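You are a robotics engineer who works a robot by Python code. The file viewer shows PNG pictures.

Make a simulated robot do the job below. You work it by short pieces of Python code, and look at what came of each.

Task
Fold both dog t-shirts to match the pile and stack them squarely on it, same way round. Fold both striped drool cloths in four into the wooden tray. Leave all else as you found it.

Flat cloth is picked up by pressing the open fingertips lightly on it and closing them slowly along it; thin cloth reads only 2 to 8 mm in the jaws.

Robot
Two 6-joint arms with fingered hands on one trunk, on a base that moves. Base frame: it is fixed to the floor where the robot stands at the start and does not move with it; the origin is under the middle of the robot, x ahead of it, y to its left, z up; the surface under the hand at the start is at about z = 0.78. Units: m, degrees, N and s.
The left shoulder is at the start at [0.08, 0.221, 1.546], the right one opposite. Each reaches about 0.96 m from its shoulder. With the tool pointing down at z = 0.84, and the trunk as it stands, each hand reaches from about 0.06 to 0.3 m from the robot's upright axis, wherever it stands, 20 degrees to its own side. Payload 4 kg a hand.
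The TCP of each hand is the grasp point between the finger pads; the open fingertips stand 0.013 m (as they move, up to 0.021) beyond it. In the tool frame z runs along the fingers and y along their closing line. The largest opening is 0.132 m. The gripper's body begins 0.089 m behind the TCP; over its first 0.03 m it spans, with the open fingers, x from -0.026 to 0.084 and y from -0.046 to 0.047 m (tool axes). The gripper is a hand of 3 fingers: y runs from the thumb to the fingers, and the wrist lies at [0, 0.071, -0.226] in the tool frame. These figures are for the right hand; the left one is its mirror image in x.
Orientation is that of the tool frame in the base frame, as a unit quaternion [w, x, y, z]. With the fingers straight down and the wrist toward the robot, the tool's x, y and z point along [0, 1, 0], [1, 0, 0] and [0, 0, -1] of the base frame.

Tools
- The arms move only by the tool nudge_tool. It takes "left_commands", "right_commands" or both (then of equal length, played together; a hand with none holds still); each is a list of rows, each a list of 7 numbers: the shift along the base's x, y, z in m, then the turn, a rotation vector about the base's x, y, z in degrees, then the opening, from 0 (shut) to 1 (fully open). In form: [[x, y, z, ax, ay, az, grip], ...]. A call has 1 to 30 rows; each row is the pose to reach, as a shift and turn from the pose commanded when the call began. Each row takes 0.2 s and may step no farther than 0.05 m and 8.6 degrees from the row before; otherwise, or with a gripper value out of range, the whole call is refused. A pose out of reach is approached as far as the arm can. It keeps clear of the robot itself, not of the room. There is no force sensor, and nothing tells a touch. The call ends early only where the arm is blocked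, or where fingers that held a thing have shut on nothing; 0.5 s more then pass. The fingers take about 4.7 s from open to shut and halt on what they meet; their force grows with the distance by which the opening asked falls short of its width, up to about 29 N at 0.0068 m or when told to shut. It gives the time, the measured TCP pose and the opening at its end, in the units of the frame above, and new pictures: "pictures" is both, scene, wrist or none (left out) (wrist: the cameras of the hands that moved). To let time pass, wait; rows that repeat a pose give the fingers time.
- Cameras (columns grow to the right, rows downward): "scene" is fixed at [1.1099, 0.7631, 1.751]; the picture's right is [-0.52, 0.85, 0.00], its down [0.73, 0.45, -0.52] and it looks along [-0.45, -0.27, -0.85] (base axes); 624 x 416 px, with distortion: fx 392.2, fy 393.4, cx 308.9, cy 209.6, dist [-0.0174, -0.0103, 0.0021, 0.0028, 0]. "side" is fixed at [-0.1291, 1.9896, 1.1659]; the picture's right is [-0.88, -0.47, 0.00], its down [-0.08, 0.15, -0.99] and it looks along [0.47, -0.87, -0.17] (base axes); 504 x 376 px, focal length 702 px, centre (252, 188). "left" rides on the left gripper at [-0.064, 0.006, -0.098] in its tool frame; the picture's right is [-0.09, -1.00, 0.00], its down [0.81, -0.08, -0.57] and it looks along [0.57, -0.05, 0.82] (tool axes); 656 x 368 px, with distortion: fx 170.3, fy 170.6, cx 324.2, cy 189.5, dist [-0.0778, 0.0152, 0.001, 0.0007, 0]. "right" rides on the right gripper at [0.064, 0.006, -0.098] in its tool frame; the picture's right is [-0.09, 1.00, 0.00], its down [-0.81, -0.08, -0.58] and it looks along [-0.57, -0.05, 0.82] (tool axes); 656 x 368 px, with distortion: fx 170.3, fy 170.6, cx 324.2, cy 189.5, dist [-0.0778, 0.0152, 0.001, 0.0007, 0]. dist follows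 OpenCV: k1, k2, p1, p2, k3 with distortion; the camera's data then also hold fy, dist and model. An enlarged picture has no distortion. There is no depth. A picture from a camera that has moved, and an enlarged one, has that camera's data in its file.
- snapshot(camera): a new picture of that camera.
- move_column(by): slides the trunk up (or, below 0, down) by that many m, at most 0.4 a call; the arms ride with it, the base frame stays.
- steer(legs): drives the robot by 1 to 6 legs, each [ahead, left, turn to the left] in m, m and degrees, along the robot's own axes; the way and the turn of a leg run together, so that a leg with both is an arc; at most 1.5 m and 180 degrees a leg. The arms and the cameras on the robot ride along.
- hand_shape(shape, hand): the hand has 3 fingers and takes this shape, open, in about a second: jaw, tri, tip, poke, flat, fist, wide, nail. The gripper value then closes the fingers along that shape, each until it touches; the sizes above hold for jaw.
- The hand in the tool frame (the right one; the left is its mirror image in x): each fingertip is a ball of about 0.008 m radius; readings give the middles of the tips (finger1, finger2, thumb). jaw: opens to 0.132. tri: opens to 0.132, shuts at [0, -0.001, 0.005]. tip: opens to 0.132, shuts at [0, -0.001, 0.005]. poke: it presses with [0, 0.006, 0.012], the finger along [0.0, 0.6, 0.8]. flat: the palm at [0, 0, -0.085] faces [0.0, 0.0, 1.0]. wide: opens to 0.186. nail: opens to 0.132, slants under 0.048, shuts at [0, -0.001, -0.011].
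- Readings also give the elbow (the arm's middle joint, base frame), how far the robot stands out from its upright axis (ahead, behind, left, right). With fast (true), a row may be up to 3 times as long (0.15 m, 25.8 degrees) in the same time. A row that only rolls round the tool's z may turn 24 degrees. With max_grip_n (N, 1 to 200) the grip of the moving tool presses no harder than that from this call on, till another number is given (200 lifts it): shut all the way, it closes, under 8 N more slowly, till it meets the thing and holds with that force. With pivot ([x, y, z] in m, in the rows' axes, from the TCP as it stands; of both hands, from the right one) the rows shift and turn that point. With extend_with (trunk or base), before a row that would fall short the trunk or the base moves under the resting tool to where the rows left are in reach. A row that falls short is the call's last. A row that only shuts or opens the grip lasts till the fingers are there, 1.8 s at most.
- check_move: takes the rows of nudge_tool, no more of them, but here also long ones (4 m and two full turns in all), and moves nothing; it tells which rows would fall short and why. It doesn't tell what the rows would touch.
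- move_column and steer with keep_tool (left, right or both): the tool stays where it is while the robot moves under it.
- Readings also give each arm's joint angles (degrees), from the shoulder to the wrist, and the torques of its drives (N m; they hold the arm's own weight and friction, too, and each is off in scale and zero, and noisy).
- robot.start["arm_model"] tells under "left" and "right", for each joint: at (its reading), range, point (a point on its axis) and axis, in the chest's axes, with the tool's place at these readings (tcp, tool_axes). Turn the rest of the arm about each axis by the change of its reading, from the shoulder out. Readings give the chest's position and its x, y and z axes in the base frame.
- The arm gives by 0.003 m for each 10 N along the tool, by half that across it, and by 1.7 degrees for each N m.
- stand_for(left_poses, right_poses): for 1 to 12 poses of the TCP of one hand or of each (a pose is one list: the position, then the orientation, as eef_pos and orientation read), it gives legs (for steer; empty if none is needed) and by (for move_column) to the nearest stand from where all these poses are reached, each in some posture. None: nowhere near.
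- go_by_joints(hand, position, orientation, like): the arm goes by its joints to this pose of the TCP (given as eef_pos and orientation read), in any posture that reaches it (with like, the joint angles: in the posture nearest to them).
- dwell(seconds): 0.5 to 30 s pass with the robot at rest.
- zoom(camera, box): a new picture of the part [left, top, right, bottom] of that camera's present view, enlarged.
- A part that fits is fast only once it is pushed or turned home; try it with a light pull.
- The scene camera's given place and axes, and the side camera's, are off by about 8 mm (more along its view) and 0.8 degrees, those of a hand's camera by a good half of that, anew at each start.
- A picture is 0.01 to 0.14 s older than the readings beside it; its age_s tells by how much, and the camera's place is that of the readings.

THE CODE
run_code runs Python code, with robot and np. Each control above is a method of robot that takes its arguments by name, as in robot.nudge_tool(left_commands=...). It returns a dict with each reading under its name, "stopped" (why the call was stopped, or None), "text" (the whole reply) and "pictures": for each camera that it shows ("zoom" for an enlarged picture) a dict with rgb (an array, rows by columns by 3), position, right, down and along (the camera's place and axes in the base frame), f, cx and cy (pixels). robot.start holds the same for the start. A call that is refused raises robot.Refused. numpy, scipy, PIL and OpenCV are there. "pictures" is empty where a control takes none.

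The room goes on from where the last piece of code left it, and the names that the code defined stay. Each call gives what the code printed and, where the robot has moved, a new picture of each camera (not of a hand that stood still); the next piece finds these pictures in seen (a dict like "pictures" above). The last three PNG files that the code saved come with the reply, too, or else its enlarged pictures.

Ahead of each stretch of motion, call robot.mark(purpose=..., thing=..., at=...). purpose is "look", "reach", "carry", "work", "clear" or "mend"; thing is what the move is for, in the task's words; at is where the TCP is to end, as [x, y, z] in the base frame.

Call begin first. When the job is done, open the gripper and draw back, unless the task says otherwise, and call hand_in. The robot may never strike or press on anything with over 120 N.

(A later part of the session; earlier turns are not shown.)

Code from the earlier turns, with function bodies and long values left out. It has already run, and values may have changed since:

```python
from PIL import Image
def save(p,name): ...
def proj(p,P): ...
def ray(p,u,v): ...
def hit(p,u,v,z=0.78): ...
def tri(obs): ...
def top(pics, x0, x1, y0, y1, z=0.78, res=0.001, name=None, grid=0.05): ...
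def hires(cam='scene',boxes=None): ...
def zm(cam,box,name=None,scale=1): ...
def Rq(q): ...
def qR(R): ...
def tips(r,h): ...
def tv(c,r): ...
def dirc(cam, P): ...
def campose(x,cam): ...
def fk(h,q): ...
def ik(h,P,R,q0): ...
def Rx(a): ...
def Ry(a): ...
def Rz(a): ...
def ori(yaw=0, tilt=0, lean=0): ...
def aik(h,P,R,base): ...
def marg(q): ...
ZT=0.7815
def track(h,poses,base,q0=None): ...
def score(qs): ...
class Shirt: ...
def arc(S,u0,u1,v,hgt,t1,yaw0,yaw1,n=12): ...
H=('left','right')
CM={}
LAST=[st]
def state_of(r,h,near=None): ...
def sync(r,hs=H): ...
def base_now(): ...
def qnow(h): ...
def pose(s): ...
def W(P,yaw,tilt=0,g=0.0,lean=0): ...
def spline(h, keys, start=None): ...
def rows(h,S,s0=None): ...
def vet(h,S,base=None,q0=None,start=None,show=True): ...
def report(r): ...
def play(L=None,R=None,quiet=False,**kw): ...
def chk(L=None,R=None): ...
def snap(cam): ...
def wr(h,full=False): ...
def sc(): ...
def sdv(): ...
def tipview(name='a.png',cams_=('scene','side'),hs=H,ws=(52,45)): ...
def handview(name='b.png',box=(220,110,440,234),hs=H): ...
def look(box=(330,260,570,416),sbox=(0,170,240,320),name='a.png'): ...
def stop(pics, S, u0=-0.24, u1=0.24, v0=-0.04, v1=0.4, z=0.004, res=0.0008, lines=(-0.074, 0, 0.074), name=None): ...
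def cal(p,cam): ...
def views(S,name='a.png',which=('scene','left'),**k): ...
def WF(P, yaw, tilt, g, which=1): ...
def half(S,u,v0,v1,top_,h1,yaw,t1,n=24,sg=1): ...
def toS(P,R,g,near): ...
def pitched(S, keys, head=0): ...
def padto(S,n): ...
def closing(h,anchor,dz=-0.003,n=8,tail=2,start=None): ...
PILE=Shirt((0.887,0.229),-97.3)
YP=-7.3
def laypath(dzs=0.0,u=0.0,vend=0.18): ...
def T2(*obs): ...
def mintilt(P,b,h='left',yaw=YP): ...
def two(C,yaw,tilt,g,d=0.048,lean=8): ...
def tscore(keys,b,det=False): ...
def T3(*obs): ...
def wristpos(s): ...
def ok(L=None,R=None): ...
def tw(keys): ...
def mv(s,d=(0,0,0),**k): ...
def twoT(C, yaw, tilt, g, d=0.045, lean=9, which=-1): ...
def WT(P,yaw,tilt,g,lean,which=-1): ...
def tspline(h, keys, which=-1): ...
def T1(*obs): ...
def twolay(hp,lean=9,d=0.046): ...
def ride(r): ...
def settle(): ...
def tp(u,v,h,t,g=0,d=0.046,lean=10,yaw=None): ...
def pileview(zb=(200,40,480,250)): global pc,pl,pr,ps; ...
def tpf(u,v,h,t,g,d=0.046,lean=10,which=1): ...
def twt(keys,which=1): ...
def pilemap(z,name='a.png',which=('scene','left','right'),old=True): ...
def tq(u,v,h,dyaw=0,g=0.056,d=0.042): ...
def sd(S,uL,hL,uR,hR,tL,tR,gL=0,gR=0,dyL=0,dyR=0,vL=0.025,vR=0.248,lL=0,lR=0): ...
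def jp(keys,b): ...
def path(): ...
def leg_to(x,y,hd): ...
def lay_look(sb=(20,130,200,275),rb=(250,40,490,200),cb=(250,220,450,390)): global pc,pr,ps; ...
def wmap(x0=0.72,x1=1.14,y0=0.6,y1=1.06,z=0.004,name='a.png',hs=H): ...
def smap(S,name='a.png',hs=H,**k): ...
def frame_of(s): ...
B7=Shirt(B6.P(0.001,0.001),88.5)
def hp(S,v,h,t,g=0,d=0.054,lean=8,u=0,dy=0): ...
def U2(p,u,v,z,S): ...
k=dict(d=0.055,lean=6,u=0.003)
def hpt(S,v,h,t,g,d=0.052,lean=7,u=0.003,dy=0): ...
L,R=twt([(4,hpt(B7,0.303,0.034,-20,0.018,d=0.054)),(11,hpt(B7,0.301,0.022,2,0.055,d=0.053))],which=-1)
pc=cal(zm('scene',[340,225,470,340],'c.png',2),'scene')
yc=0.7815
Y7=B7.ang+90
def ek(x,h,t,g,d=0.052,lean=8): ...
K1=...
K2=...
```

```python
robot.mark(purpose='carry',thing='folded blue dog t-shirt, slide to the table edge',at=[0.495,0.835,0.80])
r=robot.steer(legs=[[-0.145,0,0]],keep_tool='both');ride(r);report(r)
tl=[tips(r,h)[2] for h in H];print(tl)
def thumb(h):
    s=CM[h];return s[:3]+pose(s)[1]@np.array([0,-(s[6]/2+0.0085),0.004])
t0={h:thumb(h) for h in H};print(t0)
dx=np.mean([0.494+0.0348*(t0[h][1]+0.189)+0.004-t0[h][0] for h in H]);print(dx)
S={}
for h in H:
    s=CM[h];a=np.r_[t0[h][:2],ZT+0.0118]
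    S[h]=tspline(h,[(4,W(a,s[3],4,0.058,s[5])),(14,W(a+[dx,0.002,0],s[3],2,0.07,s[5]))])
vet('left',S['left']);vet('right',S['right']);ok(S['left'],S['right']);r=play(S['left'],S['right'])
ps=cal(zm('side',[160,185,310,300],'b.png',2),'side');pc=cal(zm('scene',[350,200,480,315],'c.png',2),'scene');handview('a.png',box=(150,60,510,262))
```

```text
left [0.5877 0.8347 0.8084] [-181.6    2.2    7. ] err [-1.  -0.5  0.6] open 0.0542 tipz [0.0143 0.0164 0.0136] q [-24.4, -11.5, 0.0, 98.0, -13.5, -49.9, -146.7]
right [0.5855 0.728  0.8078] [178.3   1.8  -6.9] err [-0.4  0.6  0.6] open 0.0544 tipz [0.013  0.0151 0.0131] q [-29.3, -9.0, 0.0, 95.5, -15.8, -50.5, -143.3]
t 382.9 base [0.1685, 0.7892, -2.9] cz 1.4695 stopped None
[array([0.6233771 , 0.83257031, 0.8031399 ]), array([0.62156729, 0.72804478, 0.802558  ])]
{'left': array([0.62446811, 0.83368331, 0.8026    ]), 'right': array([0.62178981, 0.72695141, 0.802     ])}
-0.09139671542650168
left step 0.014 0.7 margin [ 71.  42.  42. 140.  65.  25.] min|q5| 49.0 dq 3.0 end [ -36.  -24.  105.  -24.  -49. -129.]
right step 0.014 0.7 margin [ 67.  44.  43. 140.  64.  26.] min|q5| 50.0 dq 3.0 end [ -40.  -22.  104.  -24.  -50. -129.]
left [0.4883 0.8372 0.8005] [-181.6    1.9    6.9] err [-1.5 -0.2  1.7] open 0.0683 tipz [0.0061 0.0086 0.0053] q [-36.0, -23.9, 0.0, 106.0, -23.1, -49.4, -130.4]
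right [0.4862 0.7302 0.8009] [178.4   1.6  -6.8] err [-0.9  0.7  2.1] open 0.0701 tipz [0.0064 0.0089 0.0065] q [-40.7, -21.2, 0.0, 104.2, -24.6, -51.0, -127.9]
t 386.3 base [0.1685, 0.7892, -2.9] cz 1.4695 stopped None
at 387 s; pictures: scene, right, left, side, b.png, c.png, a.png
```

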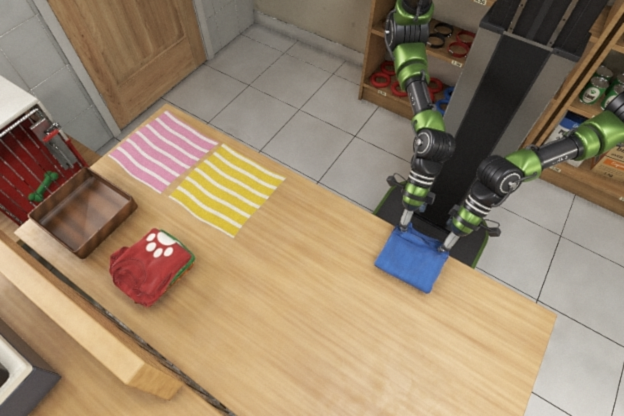

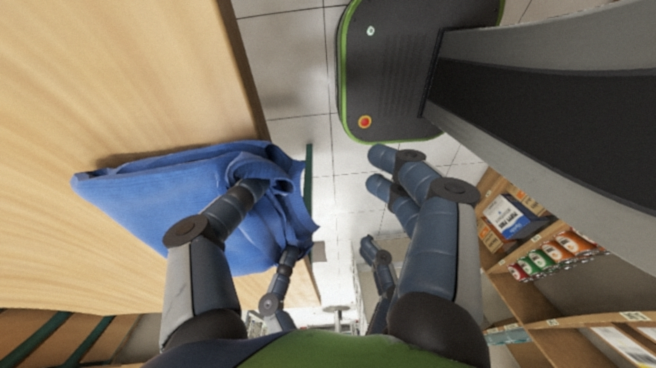

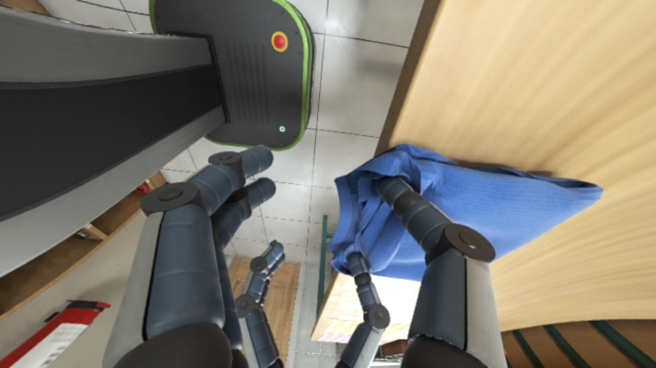

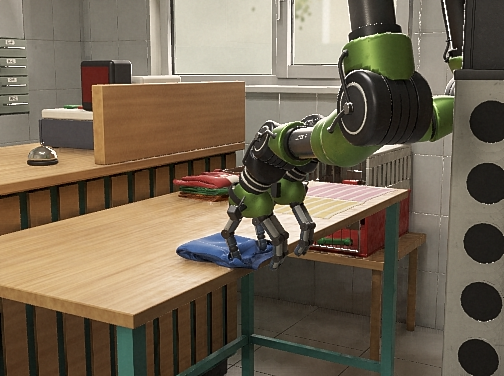

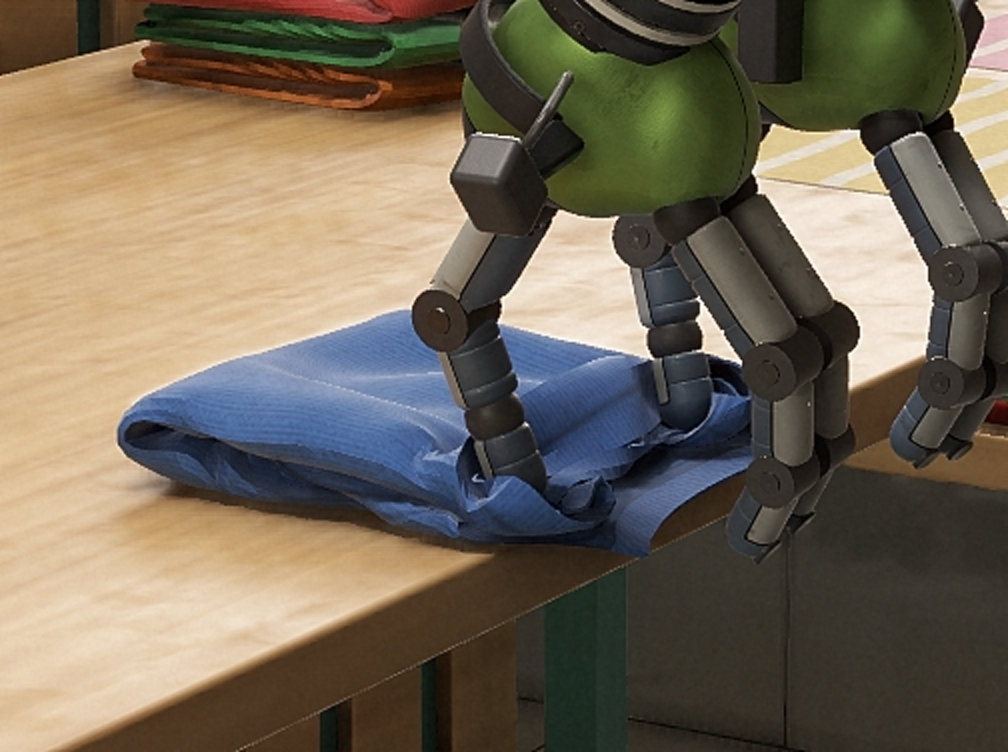

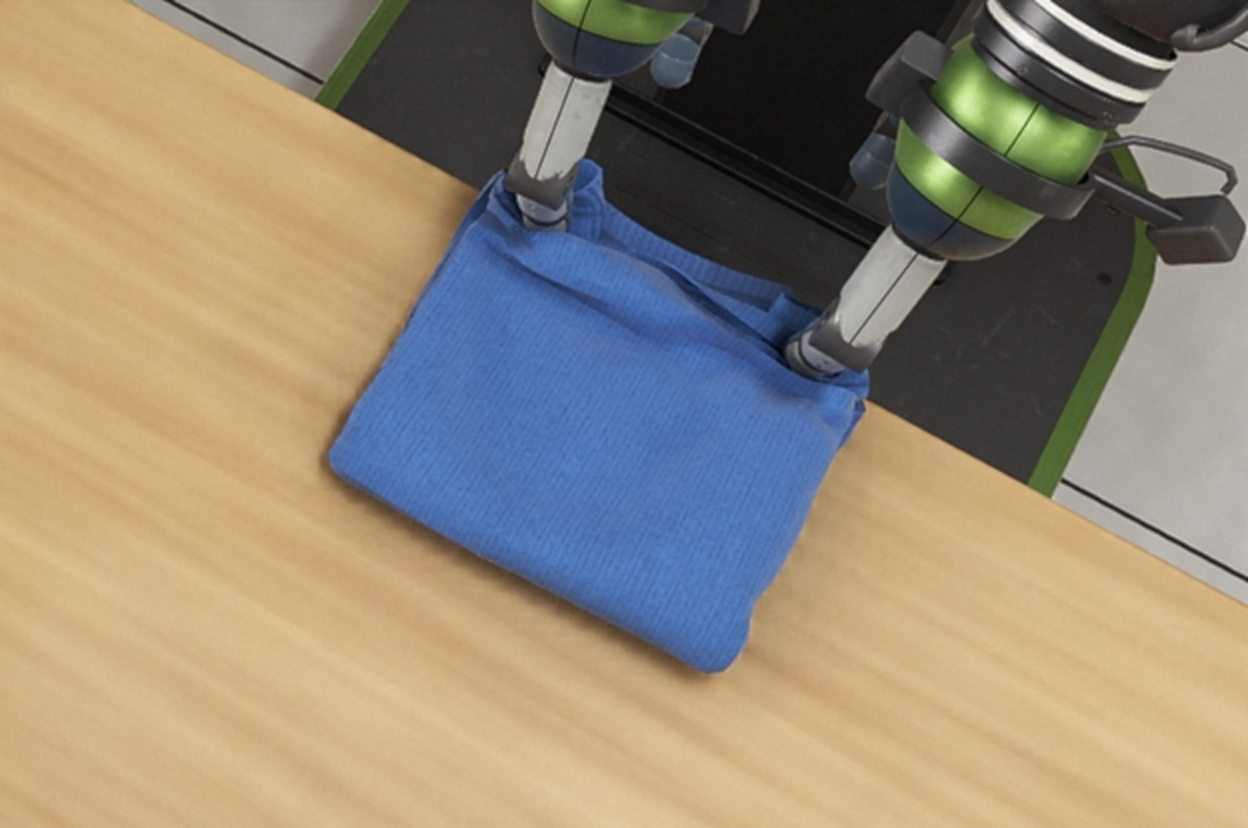

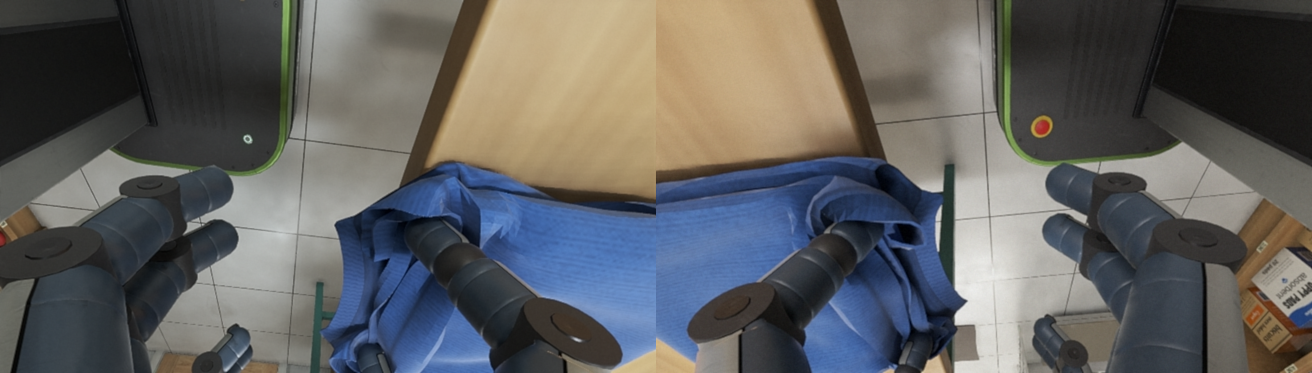

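```python
print('collar tip L',T3((ps,648,556),(pc,793,290)))
t0={h:thumb(h) for h in H};print(t0)
robot.mark(purpose='reach',thing='folded blue dog t-shirt, all layers at the collar end',at=[0.52,0.835,0.79])
S={}
for h in H:
    s=CM[h];a=np.r_[t0[h][:2],ZT+0.0135]
    S[h]=tspline(h,[(2,W(a-[0,0,0.001],s[3],-6,0.072,s[5])),(14,W(a+[0,0,0.001],s[3],-55,0.064,s[5]+np.sign(s[5])))])
vet('left',S['left']);vet('right',S['right']);ok(S['left'],S['right']);r=play(S['left'],S['right'])
print([tips(r,h).round(3) for h in H])
ps=cal(zm('side',[170,200,310,305],'b.png',2),'side');handview('a.png',box=(200,80,500,248))
```

```text
collar tip L (array([0.496, 0.82 ]), np.float64(-0.006), array([0.0007, 0.0007]))
{'left': array([0.5330714 , 0.83568331, 0.7933    ]), 'right': array([0.53039309, 0.72895141, 0.7933    ])}
left step 0.004 5.4 margin [28. 38. 42. 64. 28. 43.] min|q5| 44.0 dq 11.0 end [ -79.  -16.   62. -100.  -87.  -38.]
right step 0.004 5.4 margin [28. 40. 43. 62. 30. 43.] min|q5| 45.0 dq 11.0 end [ -79.  -14.   61. -102.  -85.  -38.]
left [0.5045 0.8315 0.7667] [-181.3  -54.7    7.9] err [-2.  -0.5  1.3] open 0.0643 tipz [-0.0598 -0.0562  0.0085] q [-79.0, -16.2, 0.0, 63.4, -99.5, -86.8, -38.6]
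right [0.503  0.7346 0.7664] [178.  -55.   -7.7] err [-1.   0.6  1. ] open 0.0646 tipz [-0.0608 -0.0562  0.0086] q [-79.3, -13.4, 0.0, 61.0, -101.0, -85.5, -38.9]
t 389.9 base [0.1685, 0.7892, -2.9] cz 1.4695 stopped None
[array([[0.486, 0.839, 0.73 ],
       [0.485, 0.815, 0.733],
       [0.532, 0.836, 0.798]]), array([[0.482, 0.728, 0.729],
       [0.485, 0.752, 0.733],
       [0.53 , 0.73 , 0.798]])]
at 391 s; pictures: scene, right, left, side, b.png, a.png
```

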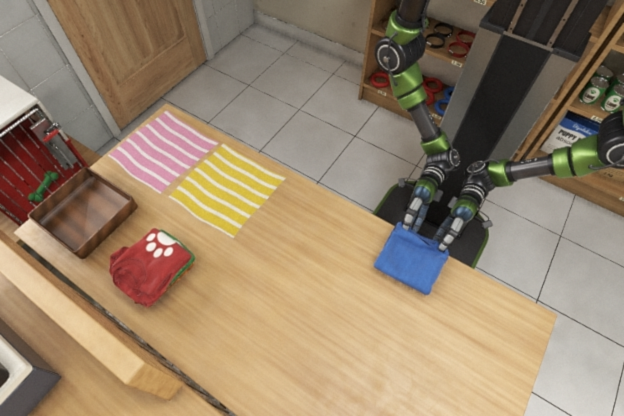

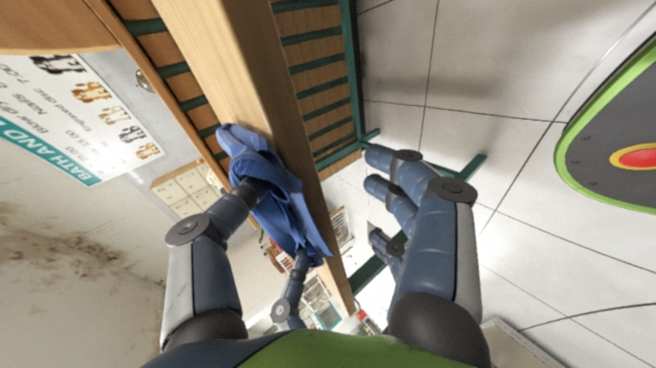

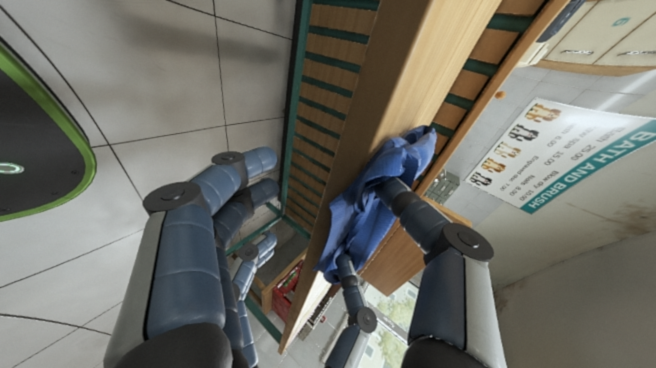

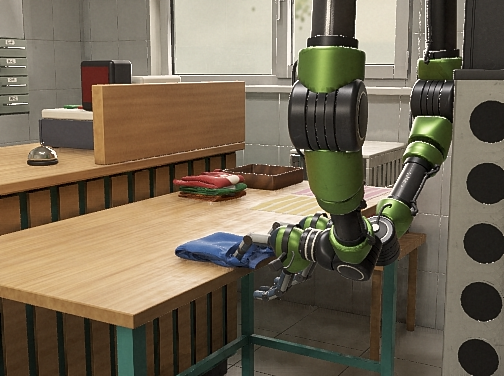

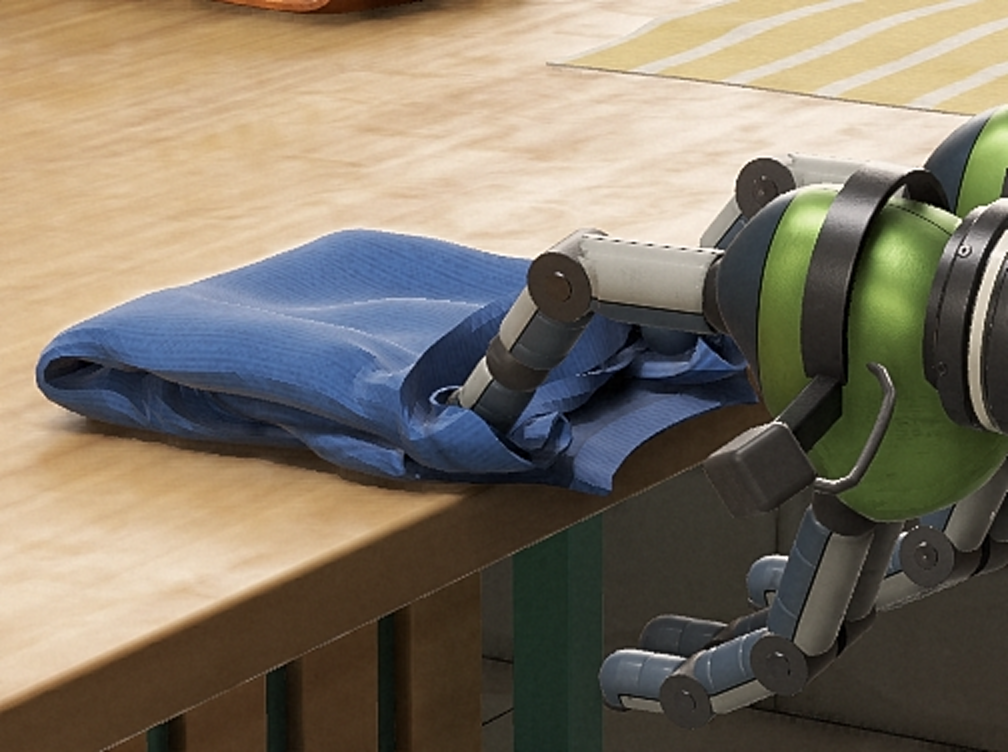

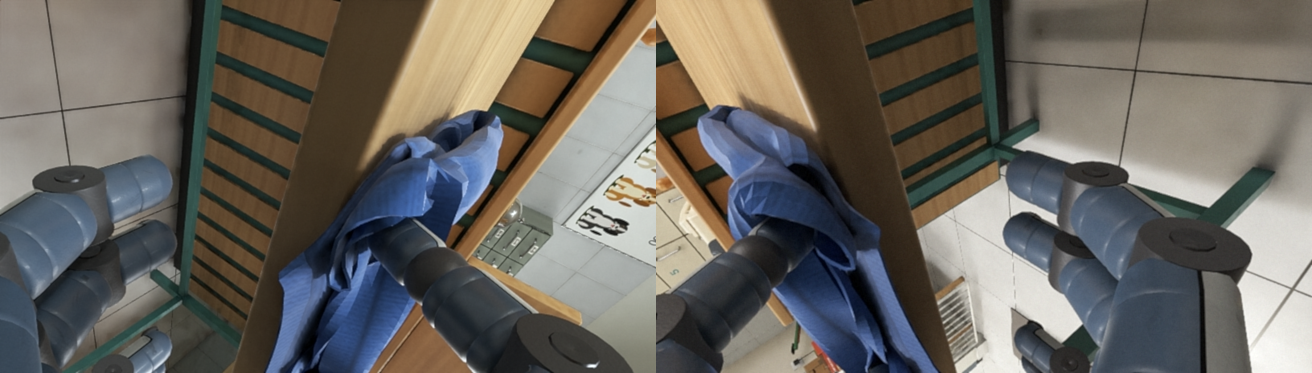

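```python
t0={h:thumb(h) for h in H}
S={}
for h in H:
    s=CM[h];a=np.r_[t0[h][:2],ZT];sy=-np.sign(s[5])
    X=tspline(h,[(3,W(a+[-0.004,0.002*sy,0.0115],s[3],-55,0.052,s[5])),(10,W(a+[-0.005,0.003*sy,0.014],s[3],-51,0.016,s[5])),(12,W(a+[-0.005,0.003*sy,0.0175],s[3],-47,0.008,s[5]))])
    S[h]=np.vstack([X,[mv(X[-1],g=0)]*3])
    print([ (x[:3]+pose(x)[1]@np.array([0,(x[6]/2+0.0085),0.005])-[0,0,ZT]).round(3) for x in X[2::2]])
vet('left',S['left']);vet('right',S['right']);ok(S['left'],S['right']);r=play(S['left'],S['right'])
print([r[h+'_fingertips'] for h in H]);handview('a.png',box=(220,100,440,224))
robot.mark(purpose='carry',thing='folded blue dog t-shirt to the pile',at=[1.0,0.265,0.87])
yc=(CM['left'][1]+CM['right'][1])/2;dd=(CM['left'][1]-CM['right'][1])/2;print(yc,dd)
L,R=tw([(6,two([0.532,yc,ZT+0.06],Y7,-35,0,dd+0.001,8))])
vet('left',L);vet('right',R);ok(L,R);r=play(L,R)
ps=cal(zm('side',[170,185,310,290],'b.png',2),'side');handview('c.png',box=(200,80,500,248))
```

```text
[array([ 0.49 ,  0.827, -0.045]), array([ 0.495,  0.827, -0.037]), array([ 0.5  ,  0.828, -0.027]), array([ 0.506,  0.829, -0.017]), array([ 0.51 ,  0.83 , -0.006])]
[array([ 0.488,  0.74 , -0.045]), array([ 0.493,  0.739, -0.037]), array([ 0.498,  0.738, -0.027]), array([ 0.503,  0.737, -0.017]), array([ 0.508,  0.735, -0.006])]
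left step 0.005 2.2 margin [ 28.  43.  60.  64.  27. 123.] min|q5| 73.0 dq 4.0 end [-71. -23.  80. -98. -73. -49.]
right step 0.005 2.2 margin [ 28.  45.  59.  62.  30. 123.] min|q5| 71.0 dq 4.0 end [-71. -21.  79. -99. -71. -49.]
left [0.5151 0.8314 0.7943] [-181.5  -46.9    7.8] err [-1.5 -0.7  1.7] open 0.0074 tipz [-0.0028 -0.001   0.0083] q [-70.6, -23.1, 0.0, 81.0, -97.4, -72.7, -49.6]
right [0.5126 0.7343 0.7942] [178.  -47.2  -8. ] err [-1.4  1.1  1.6] open 0.0082 tipz [-0.0039 -0.0002  0.0096] q [-72.2, -20.3, 0.0, 79.1, -97.7, -72.3, -50.1]
t 394.4 base [0.1685, 0.7892, -2.9] cz 1.4695 stopped None
[[[-0.0118, 0.0055, 0.003], [0.0119, 0.0072, 0.0033], [0.0001, -0.0057, 0.0009]], [[0.0115, 0.0067, 0.0032], [-0.0124, 0.0061, 0.0033], [0.0006, -0.0071, 0.0002]]]
0.7826258491157387 0.04944676164019157
left step 0.012 2.9 margin [ 36.  37.  46.  66.  42. 101.] min|q5| 53.0 dq 5.0 end [-56. -29. 101. -84. -53. -71.]
right step 0.012 2.9 margin [ 36.  40.  47.  65.  44. 100.] min|q5| 53.0 dq 6.0 end [-58. -26. 100. -84. -53. -72.]
left [0.5322 0.8323 0.8432] [-181.7  -34.9    8. ] err [-1.1 -0.8  1.7] open 0.0074 tipz [0.0465 0.0486 0.0562] q [-55.9, -28.7, 0.0, 101.7, -84.0, -52.7, -71.6]
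right [0.5291 0.7331 0.8425] [178.5 -35.2  -7.8] err [-1.6  0.9  1. ] open 0.0078 tipz [0.045  0.0483 0.0568] q [-59.2, -25.8, 0.0, 99.8, -83.3, -53.9, -72.7]
t 396.3 base [0.1685, 0.7892, -2.9] cz 1.4695 stopped None
at 396 s; pictures: scene, right, left, side, a.png, b.png, c.png
```

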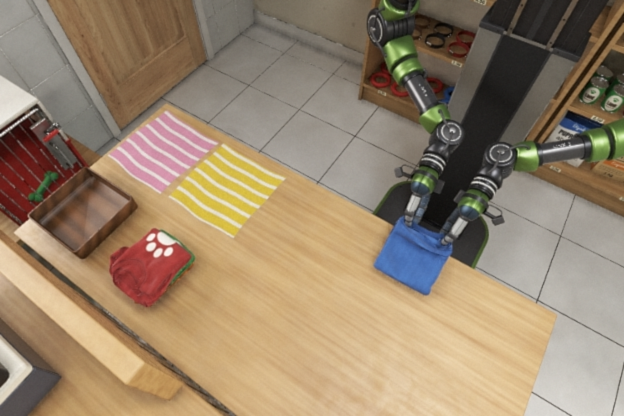

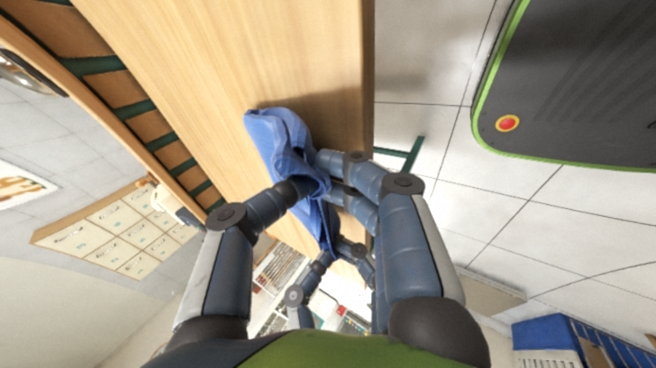

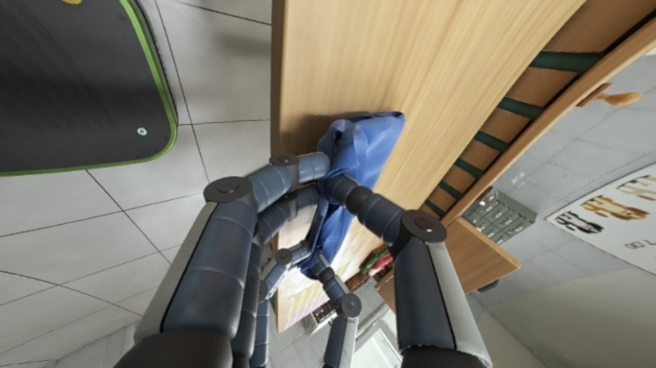

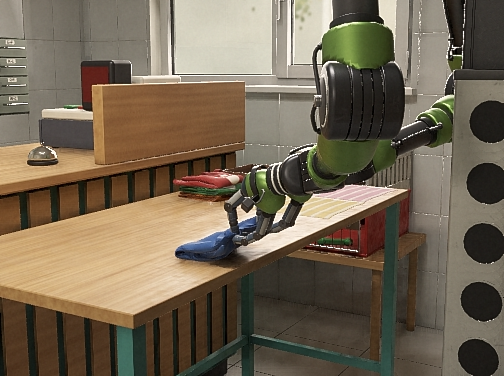

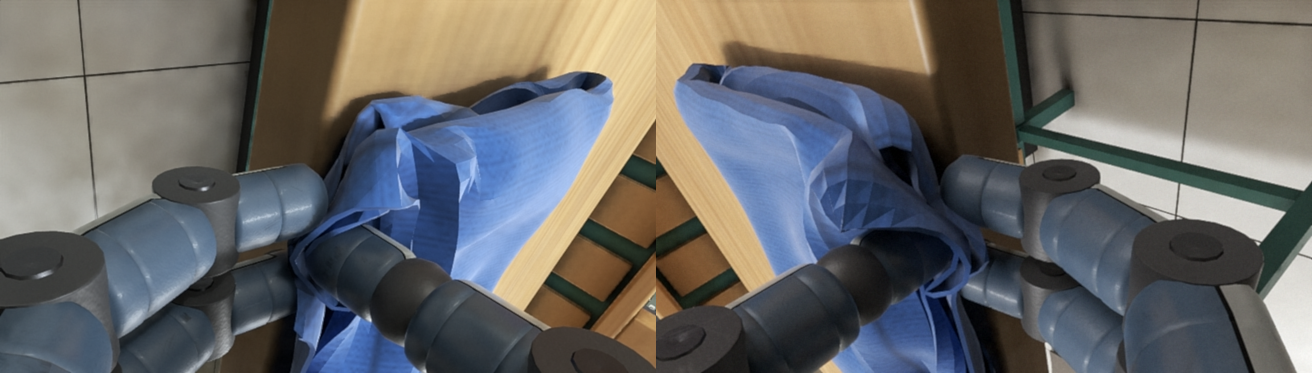

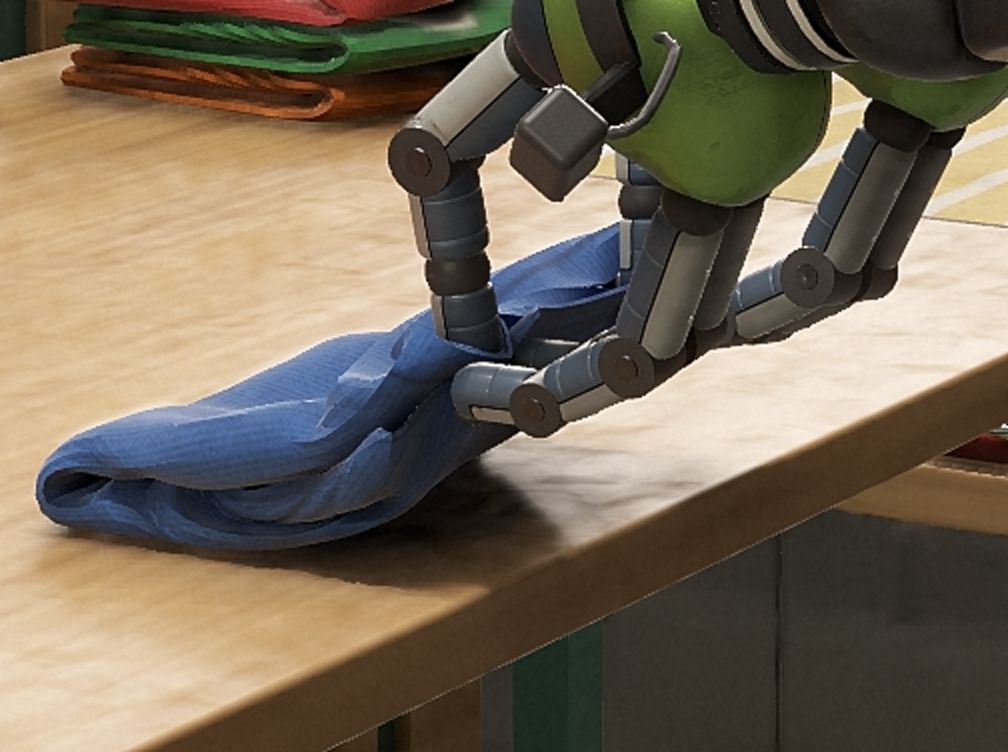

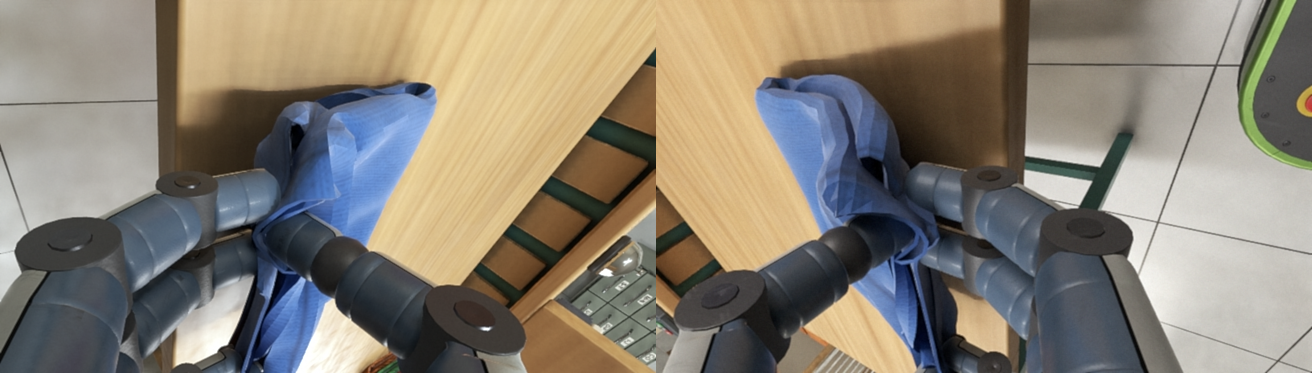

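```python
dB=dd+0.0015
L,R=tw([(8,two([0.585,yc,ZT+0.155],Y7,-15,0,dB,8)),(15,two([0.60,yc,ZT+0.24],Y7-1,5,0,dB,8))])
vet('left',L);vet('right',R);ok(L,R);r=play(L,R)
ps=cal(zm('side',[160,90,300,220],'b.png',2),'side');handview('c.png',box=(180,40,500,220));pc=cal(zm('scene',[370,190,490,290],'a.png',2),'scene')
```

```text
left step 0.018 3.8 margin [51. 37. 20. 80. 27. 15.] min|q5| 43.0 dq 12.0 end [ -22.   -3.  126.   -7.  -88. -157.]
right step 0.018 3.8 margin [49. 40. 23. 80. 27. 19.] min|q5| 45.0 dq 11.0 end [ -27.   -1.  124.   -9.  -88. -153.]
left [0.6008 0.8331 1.0221] [-182.7    5.     7.7] err [-1.4 -0.4  0.6] open 0.0074 tipz [0.2284 0.2313 0.2312] q [-22.0, -3.2, 0.0, 127.0, -6.6, -88.5, -157.2]
right [0.5969 0.7323 1.0219] [177.5   4.7  -7.5] err [-0.9  0.6  0.4] open 0.0069 tipz [0.2278 0.2303 0.2302] q [-27.9, -0.9, 0.0, 124.4, -10.0, -88.7, -152.9]
t 399.8 base [0.1685, 0.7892, -2.9] cz 1.4695 stopped None
at 401 s; pictures: scene, right, left, side, b.png, c.png, a.png
```

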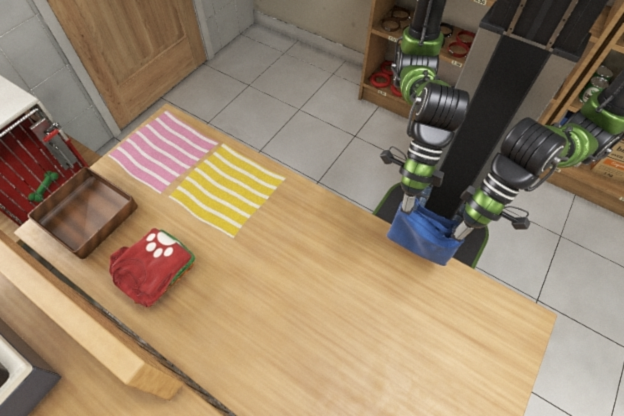

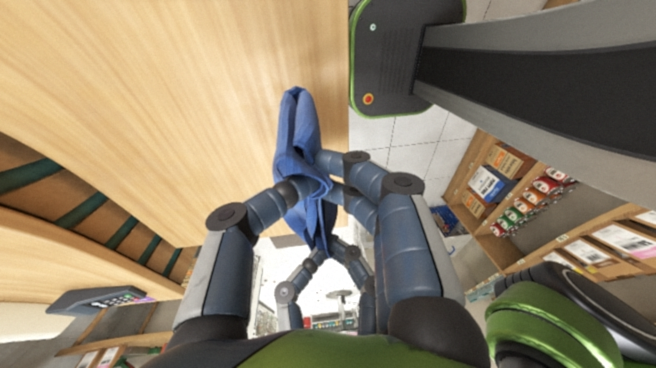

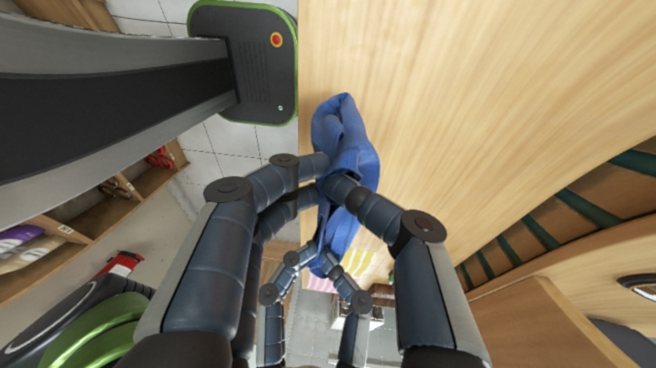

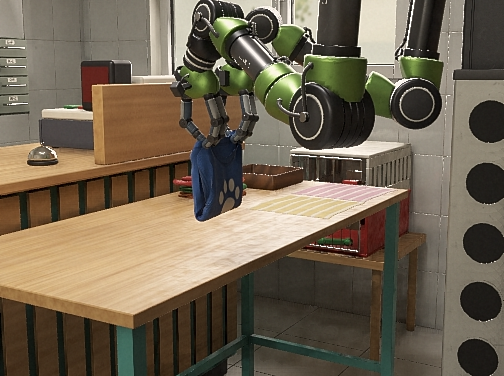

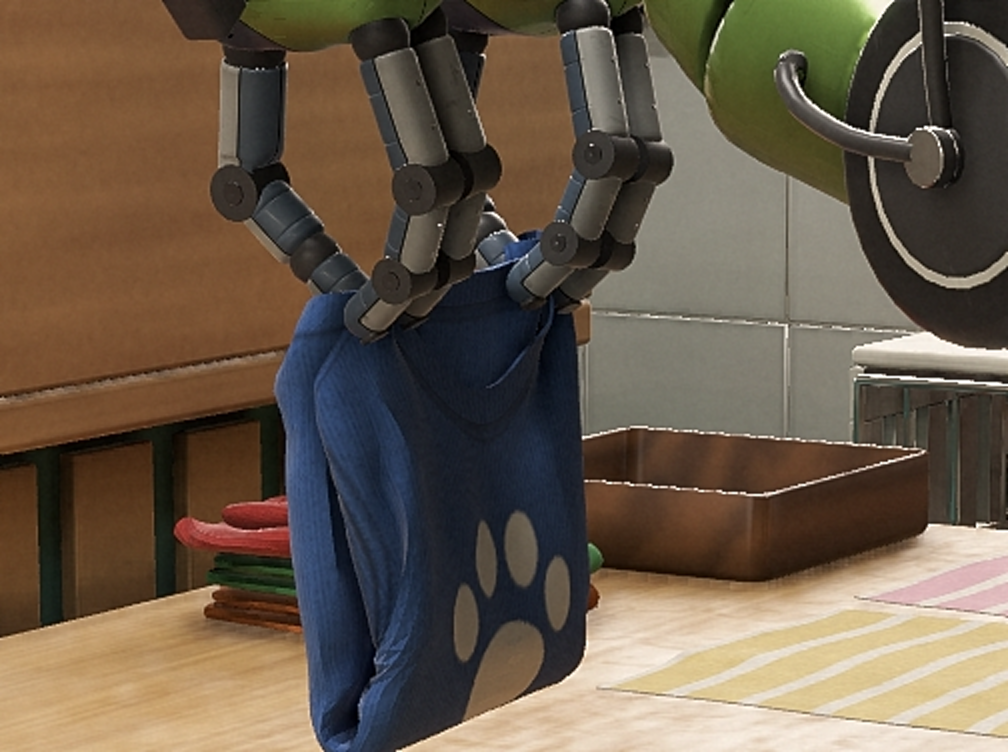

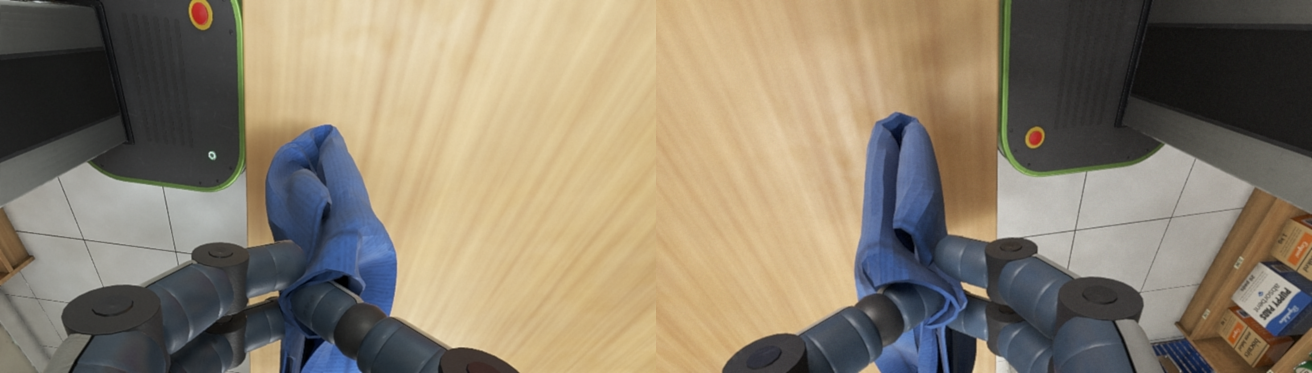

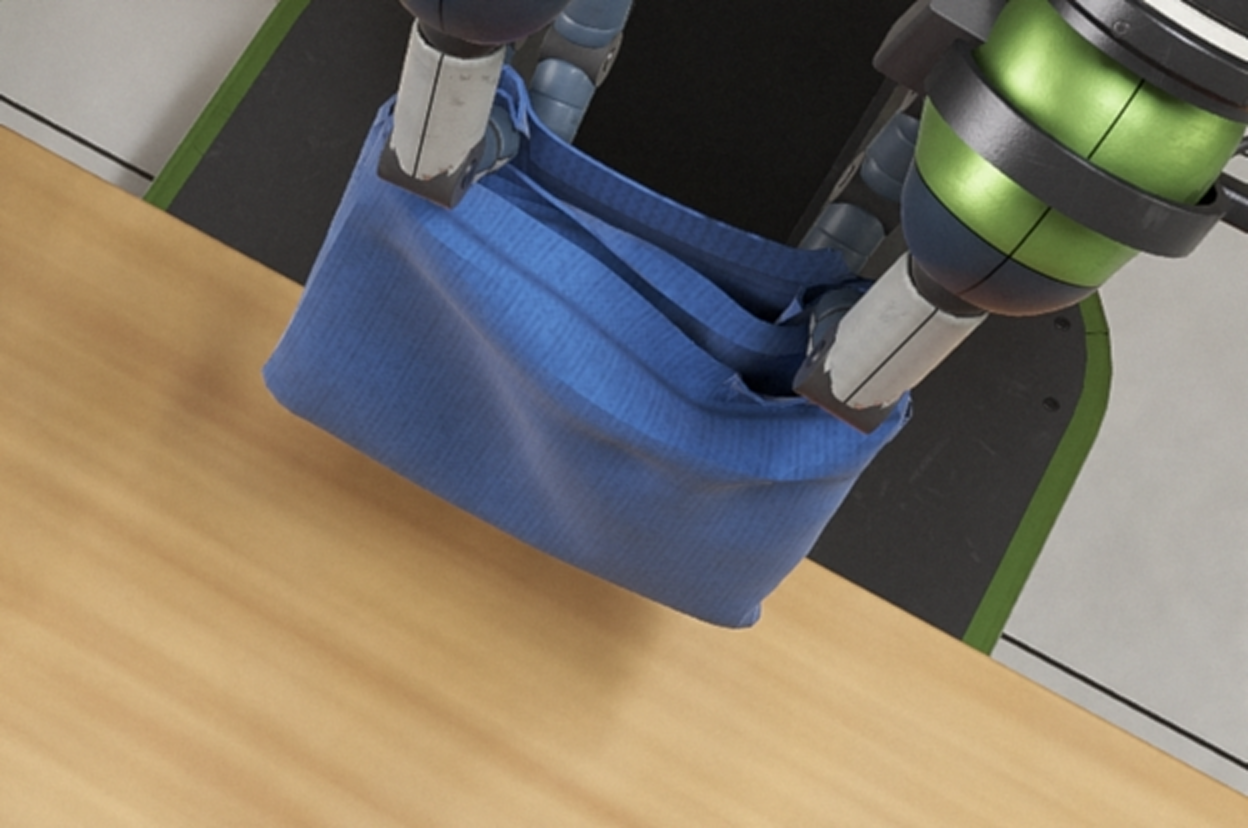

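```python
lg=leg_to(0.452,0.283,-6.5);print(lg)
r=robot.steer(legs=[lg]);ride(r);report(r)
print([PILE.uv(CM[h]).round(4) for h in H])
ps=cal(zm('side',[170,115,290,205],'a.png',2),'side')
pl=cal(zm('left',[200,40,480,250]),'left');pr=cal(zm('right',[170,40,450,250]),'right')
Image.fromarray(np.hstack([pl['rgb'],pr['rgb']])).save('b.png')
pc=cal(zm('scene',[90,200,220,315],'c.png',2),'scene');print(pl['rgb'].shape)
```

```text
[0.32402397223144, -0.4812682780106734, -3.6]
left [0.8847 0.3015 1.0224] [-186.1    5.     8. ] err [-1.4 -0.4  0.6] open 0.0074 tipz [0.2286 0.2316 0.2315] q [-21.9, -3.2, 0.0, 127.0, -6.4, -88.5, -157.2]
right [0.8747 0.2014 1.0224] [174.    4.8  -7.7] err [-0.9  0.6  0.4] open 0.0069 tipz [0.2283 0.2308 0.2307] q [-27.8, -0.8, 0.0, 124.4, -9.8, -88.8, -152.9]
t 405.0 base [0.4465, 0.2769, -6.5] cz 1.4695 stopped None
[array([-0.0722, -0.0101]), array([ 0.0294, -0.0077])]
(373, 656, 3)
at 405 s; pictures: scene, right, left, side, a.png, b.png, c.png
```

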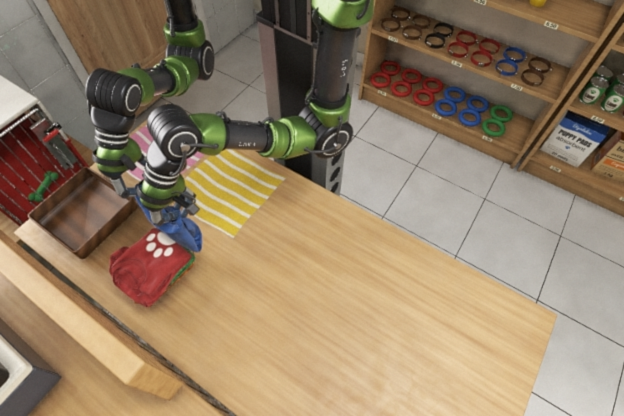

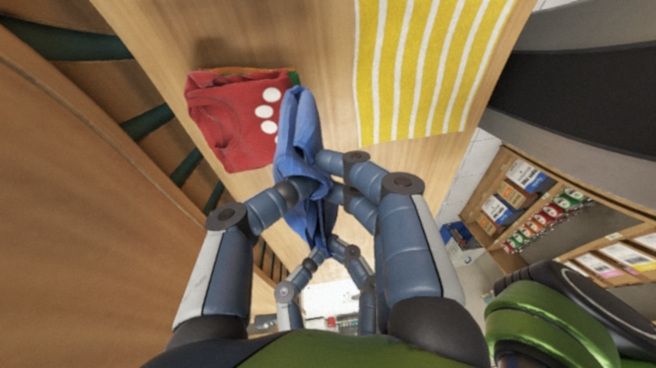

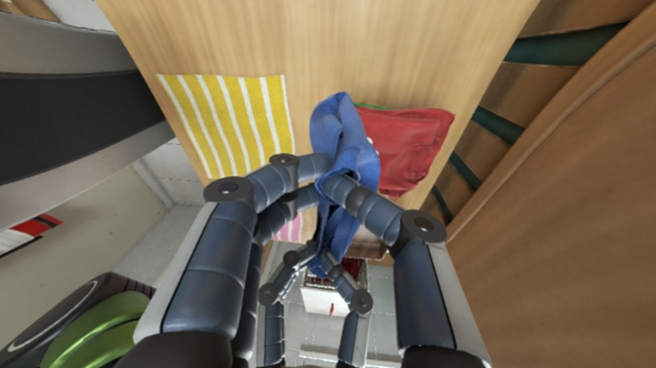

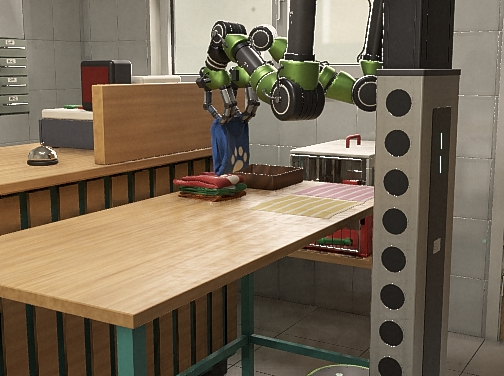

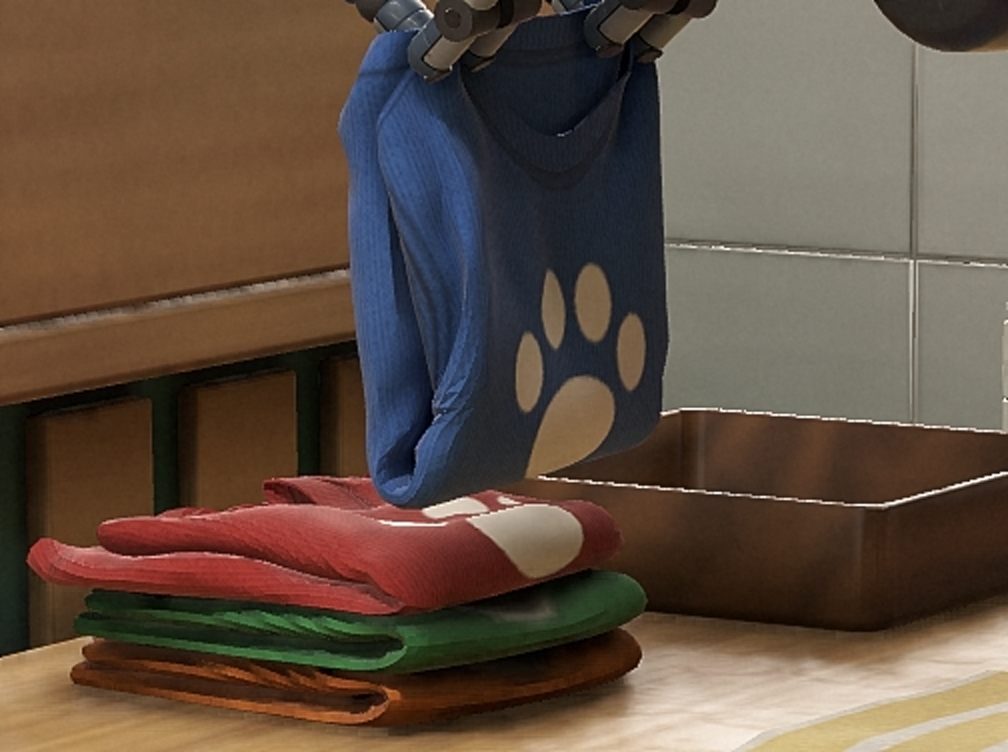

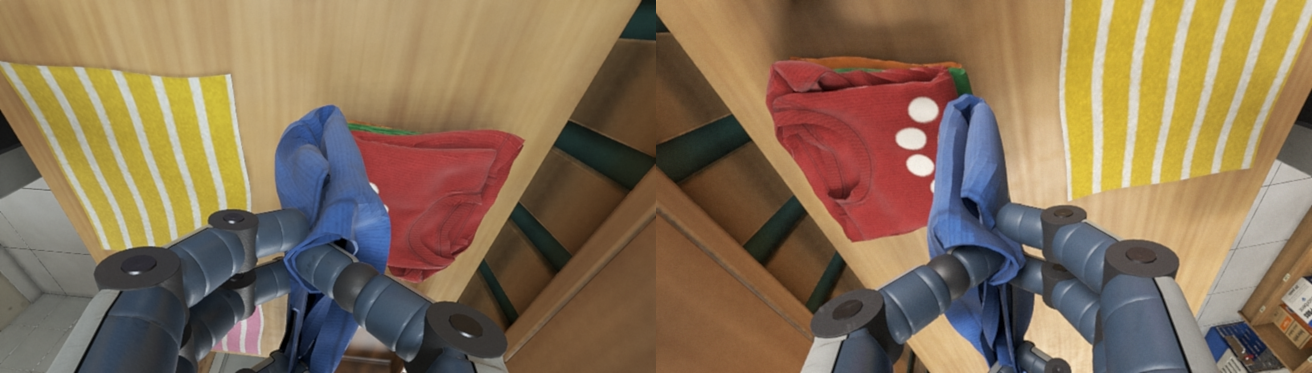

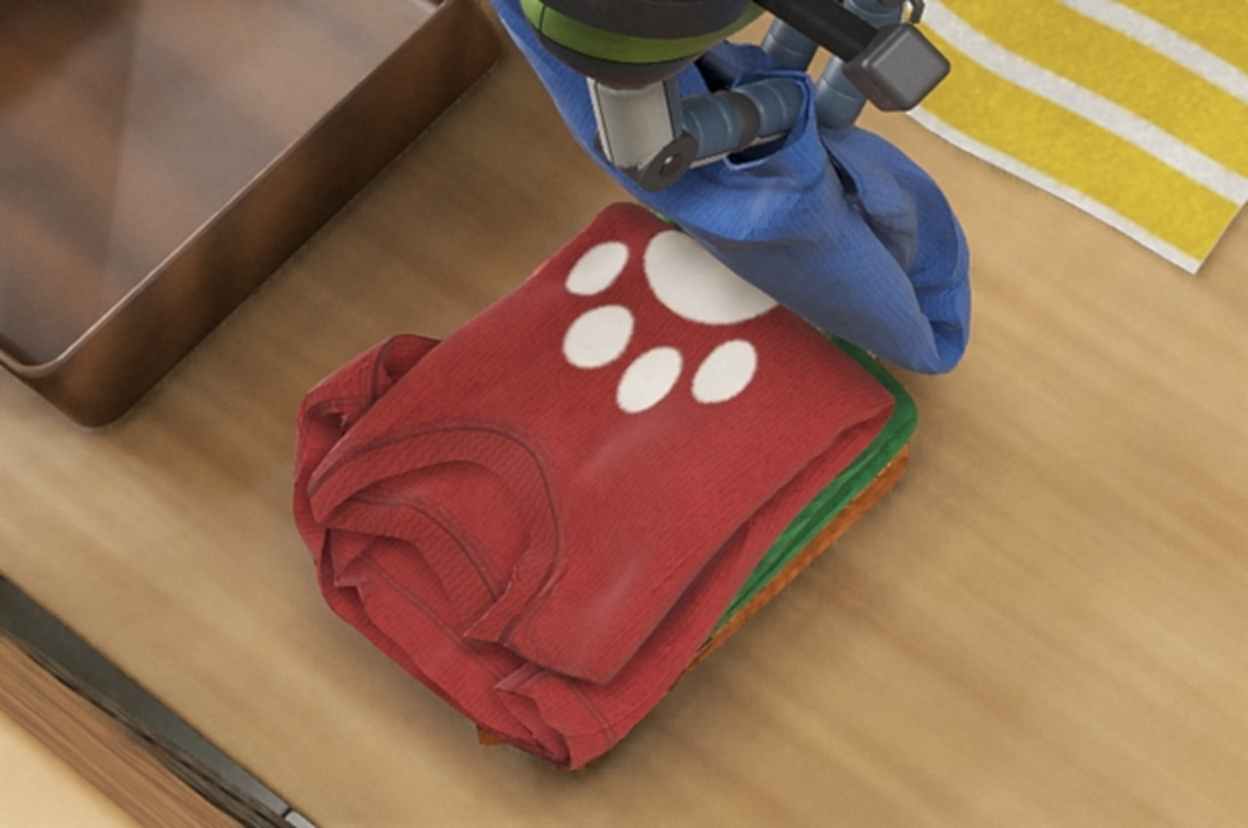

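```python
def TT(*obs):
    X,e=tri(obs);return PILE.uv(X).round(3),round(X[2]-ZT,3),np.round(e,4)
print('blue L corner',TT((ps,200,251),(pl,330,105),(pc,470,186)))
print('blue R corner',TT((ps,326,215),(pr,966-656,96)))
print('red L fold corner',TT((ps,196,302),(pc,447,201)))
print('red R fold corner',TT((ps,309,268),(pr,947-656,72)),TT((ps,309,268),(pc,310,102)))
print('green L',TT((ps,200,322),(pc,458,210)),'green R',TT((ps,322,300),(pr,965-656,70)))
print('red paw top',TT((ps,240,256),(pc,362,158)), 'red toe',TT((ps,228,253),(pc,300,168)))
print([ (h,PILE.uv(LAST[0][h+'_eef_pos']).round(4)) for h in H])
```

```text
blue L corner (array([-0.09 , -0.006]), np.float64(0.085), array([0.004 , 0.0025, 0.0024]))
blue R corner (array([0.061, 0.002]), np.float64(0.094), array([0.0051, 0.0051]))
red L fold corner (array([-0.068,  0.01 ]), np.float64(0.047), array([0.0015, 0.0015]))
red R fold corner (array([0.07 , 0.019]), np.float64(0.052), array([0.0018, 0.0018])) (array([0.071, 0.018]), np.float64(0.052), array([0.0003, 0.0003]))
green L (array([-0.07 ,  0.006]), np.float64(0.034), array([0.0002, 0.0002])) green R (array([0.068, 0.005]), np.float64(0.03), array([0.0017, 0.0017]))
red paw top (array([-0.004,  0.025]), np.float64(0.068), array([0.0022, 0.0022])) red toe (array([0.026, 0.058]), np.float64(0.064), array([0.0012, 0.0012]))
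[('left', array([-0.0716, -0.0115])), ('right', array([ 0.0289, -0.0087]))]
at 405 s; pictures: none, as the robot has not moved
```

```python
def bp(v,h,t,u=-0.006,dy=0,g=0): return two(PILE.P(u,v,h),180+YP+dy,t,g,dB,8)
L,R=tw([(6,bp(-0.012,0.203,12,dy=-1)),(10,bp(0.03,0.194,16,dy=-1)),(15,bp(0.083,0.158,20,dy=-1))])
vet('left',L);vet('right',R);ok(L,R);r=play(L,R)
pileview()
```

```text
left step 0.017 1.7 margin [ 86.  63.  20. 158.  26.   8.] min|q5| 84.0 dq 5.0 end [ -16.   15.   90.    2.  -84. -164.]
right step 0.017 1.6 margin [ 79.  65.  24. 154.  26.  13.] min|q5| 84.0 dq 4.0 end [ -18.   15.   90.    1.  -84. -159.]
left [0.976  0.2739 0.9399] [-188.7   20.1    7.9] err [-1.4 -0.9  0.4] open 0.0074 tipz [0.148  0.1511 0.148 ] q [-16.8, 15.3, 0.0, 90.6, 2.3, -84.6, -164.0]
right [0.962  0.1746 0.9396] [171.8  19.9  -7.8] err [-0.7  0.6  0.1] open 0.0069 tipz [0.1475 0.1508 0.1465] q [-17.3, 14.5, 0.0, 91.7, 0.4, -84.6, -159.3]
t 408.5 base [0.4465, 0.2769, -6.5] cz 1.4695 stopped None
at 409 s; pictures: scene, right, left, side, a.png, b.png, c.png
```

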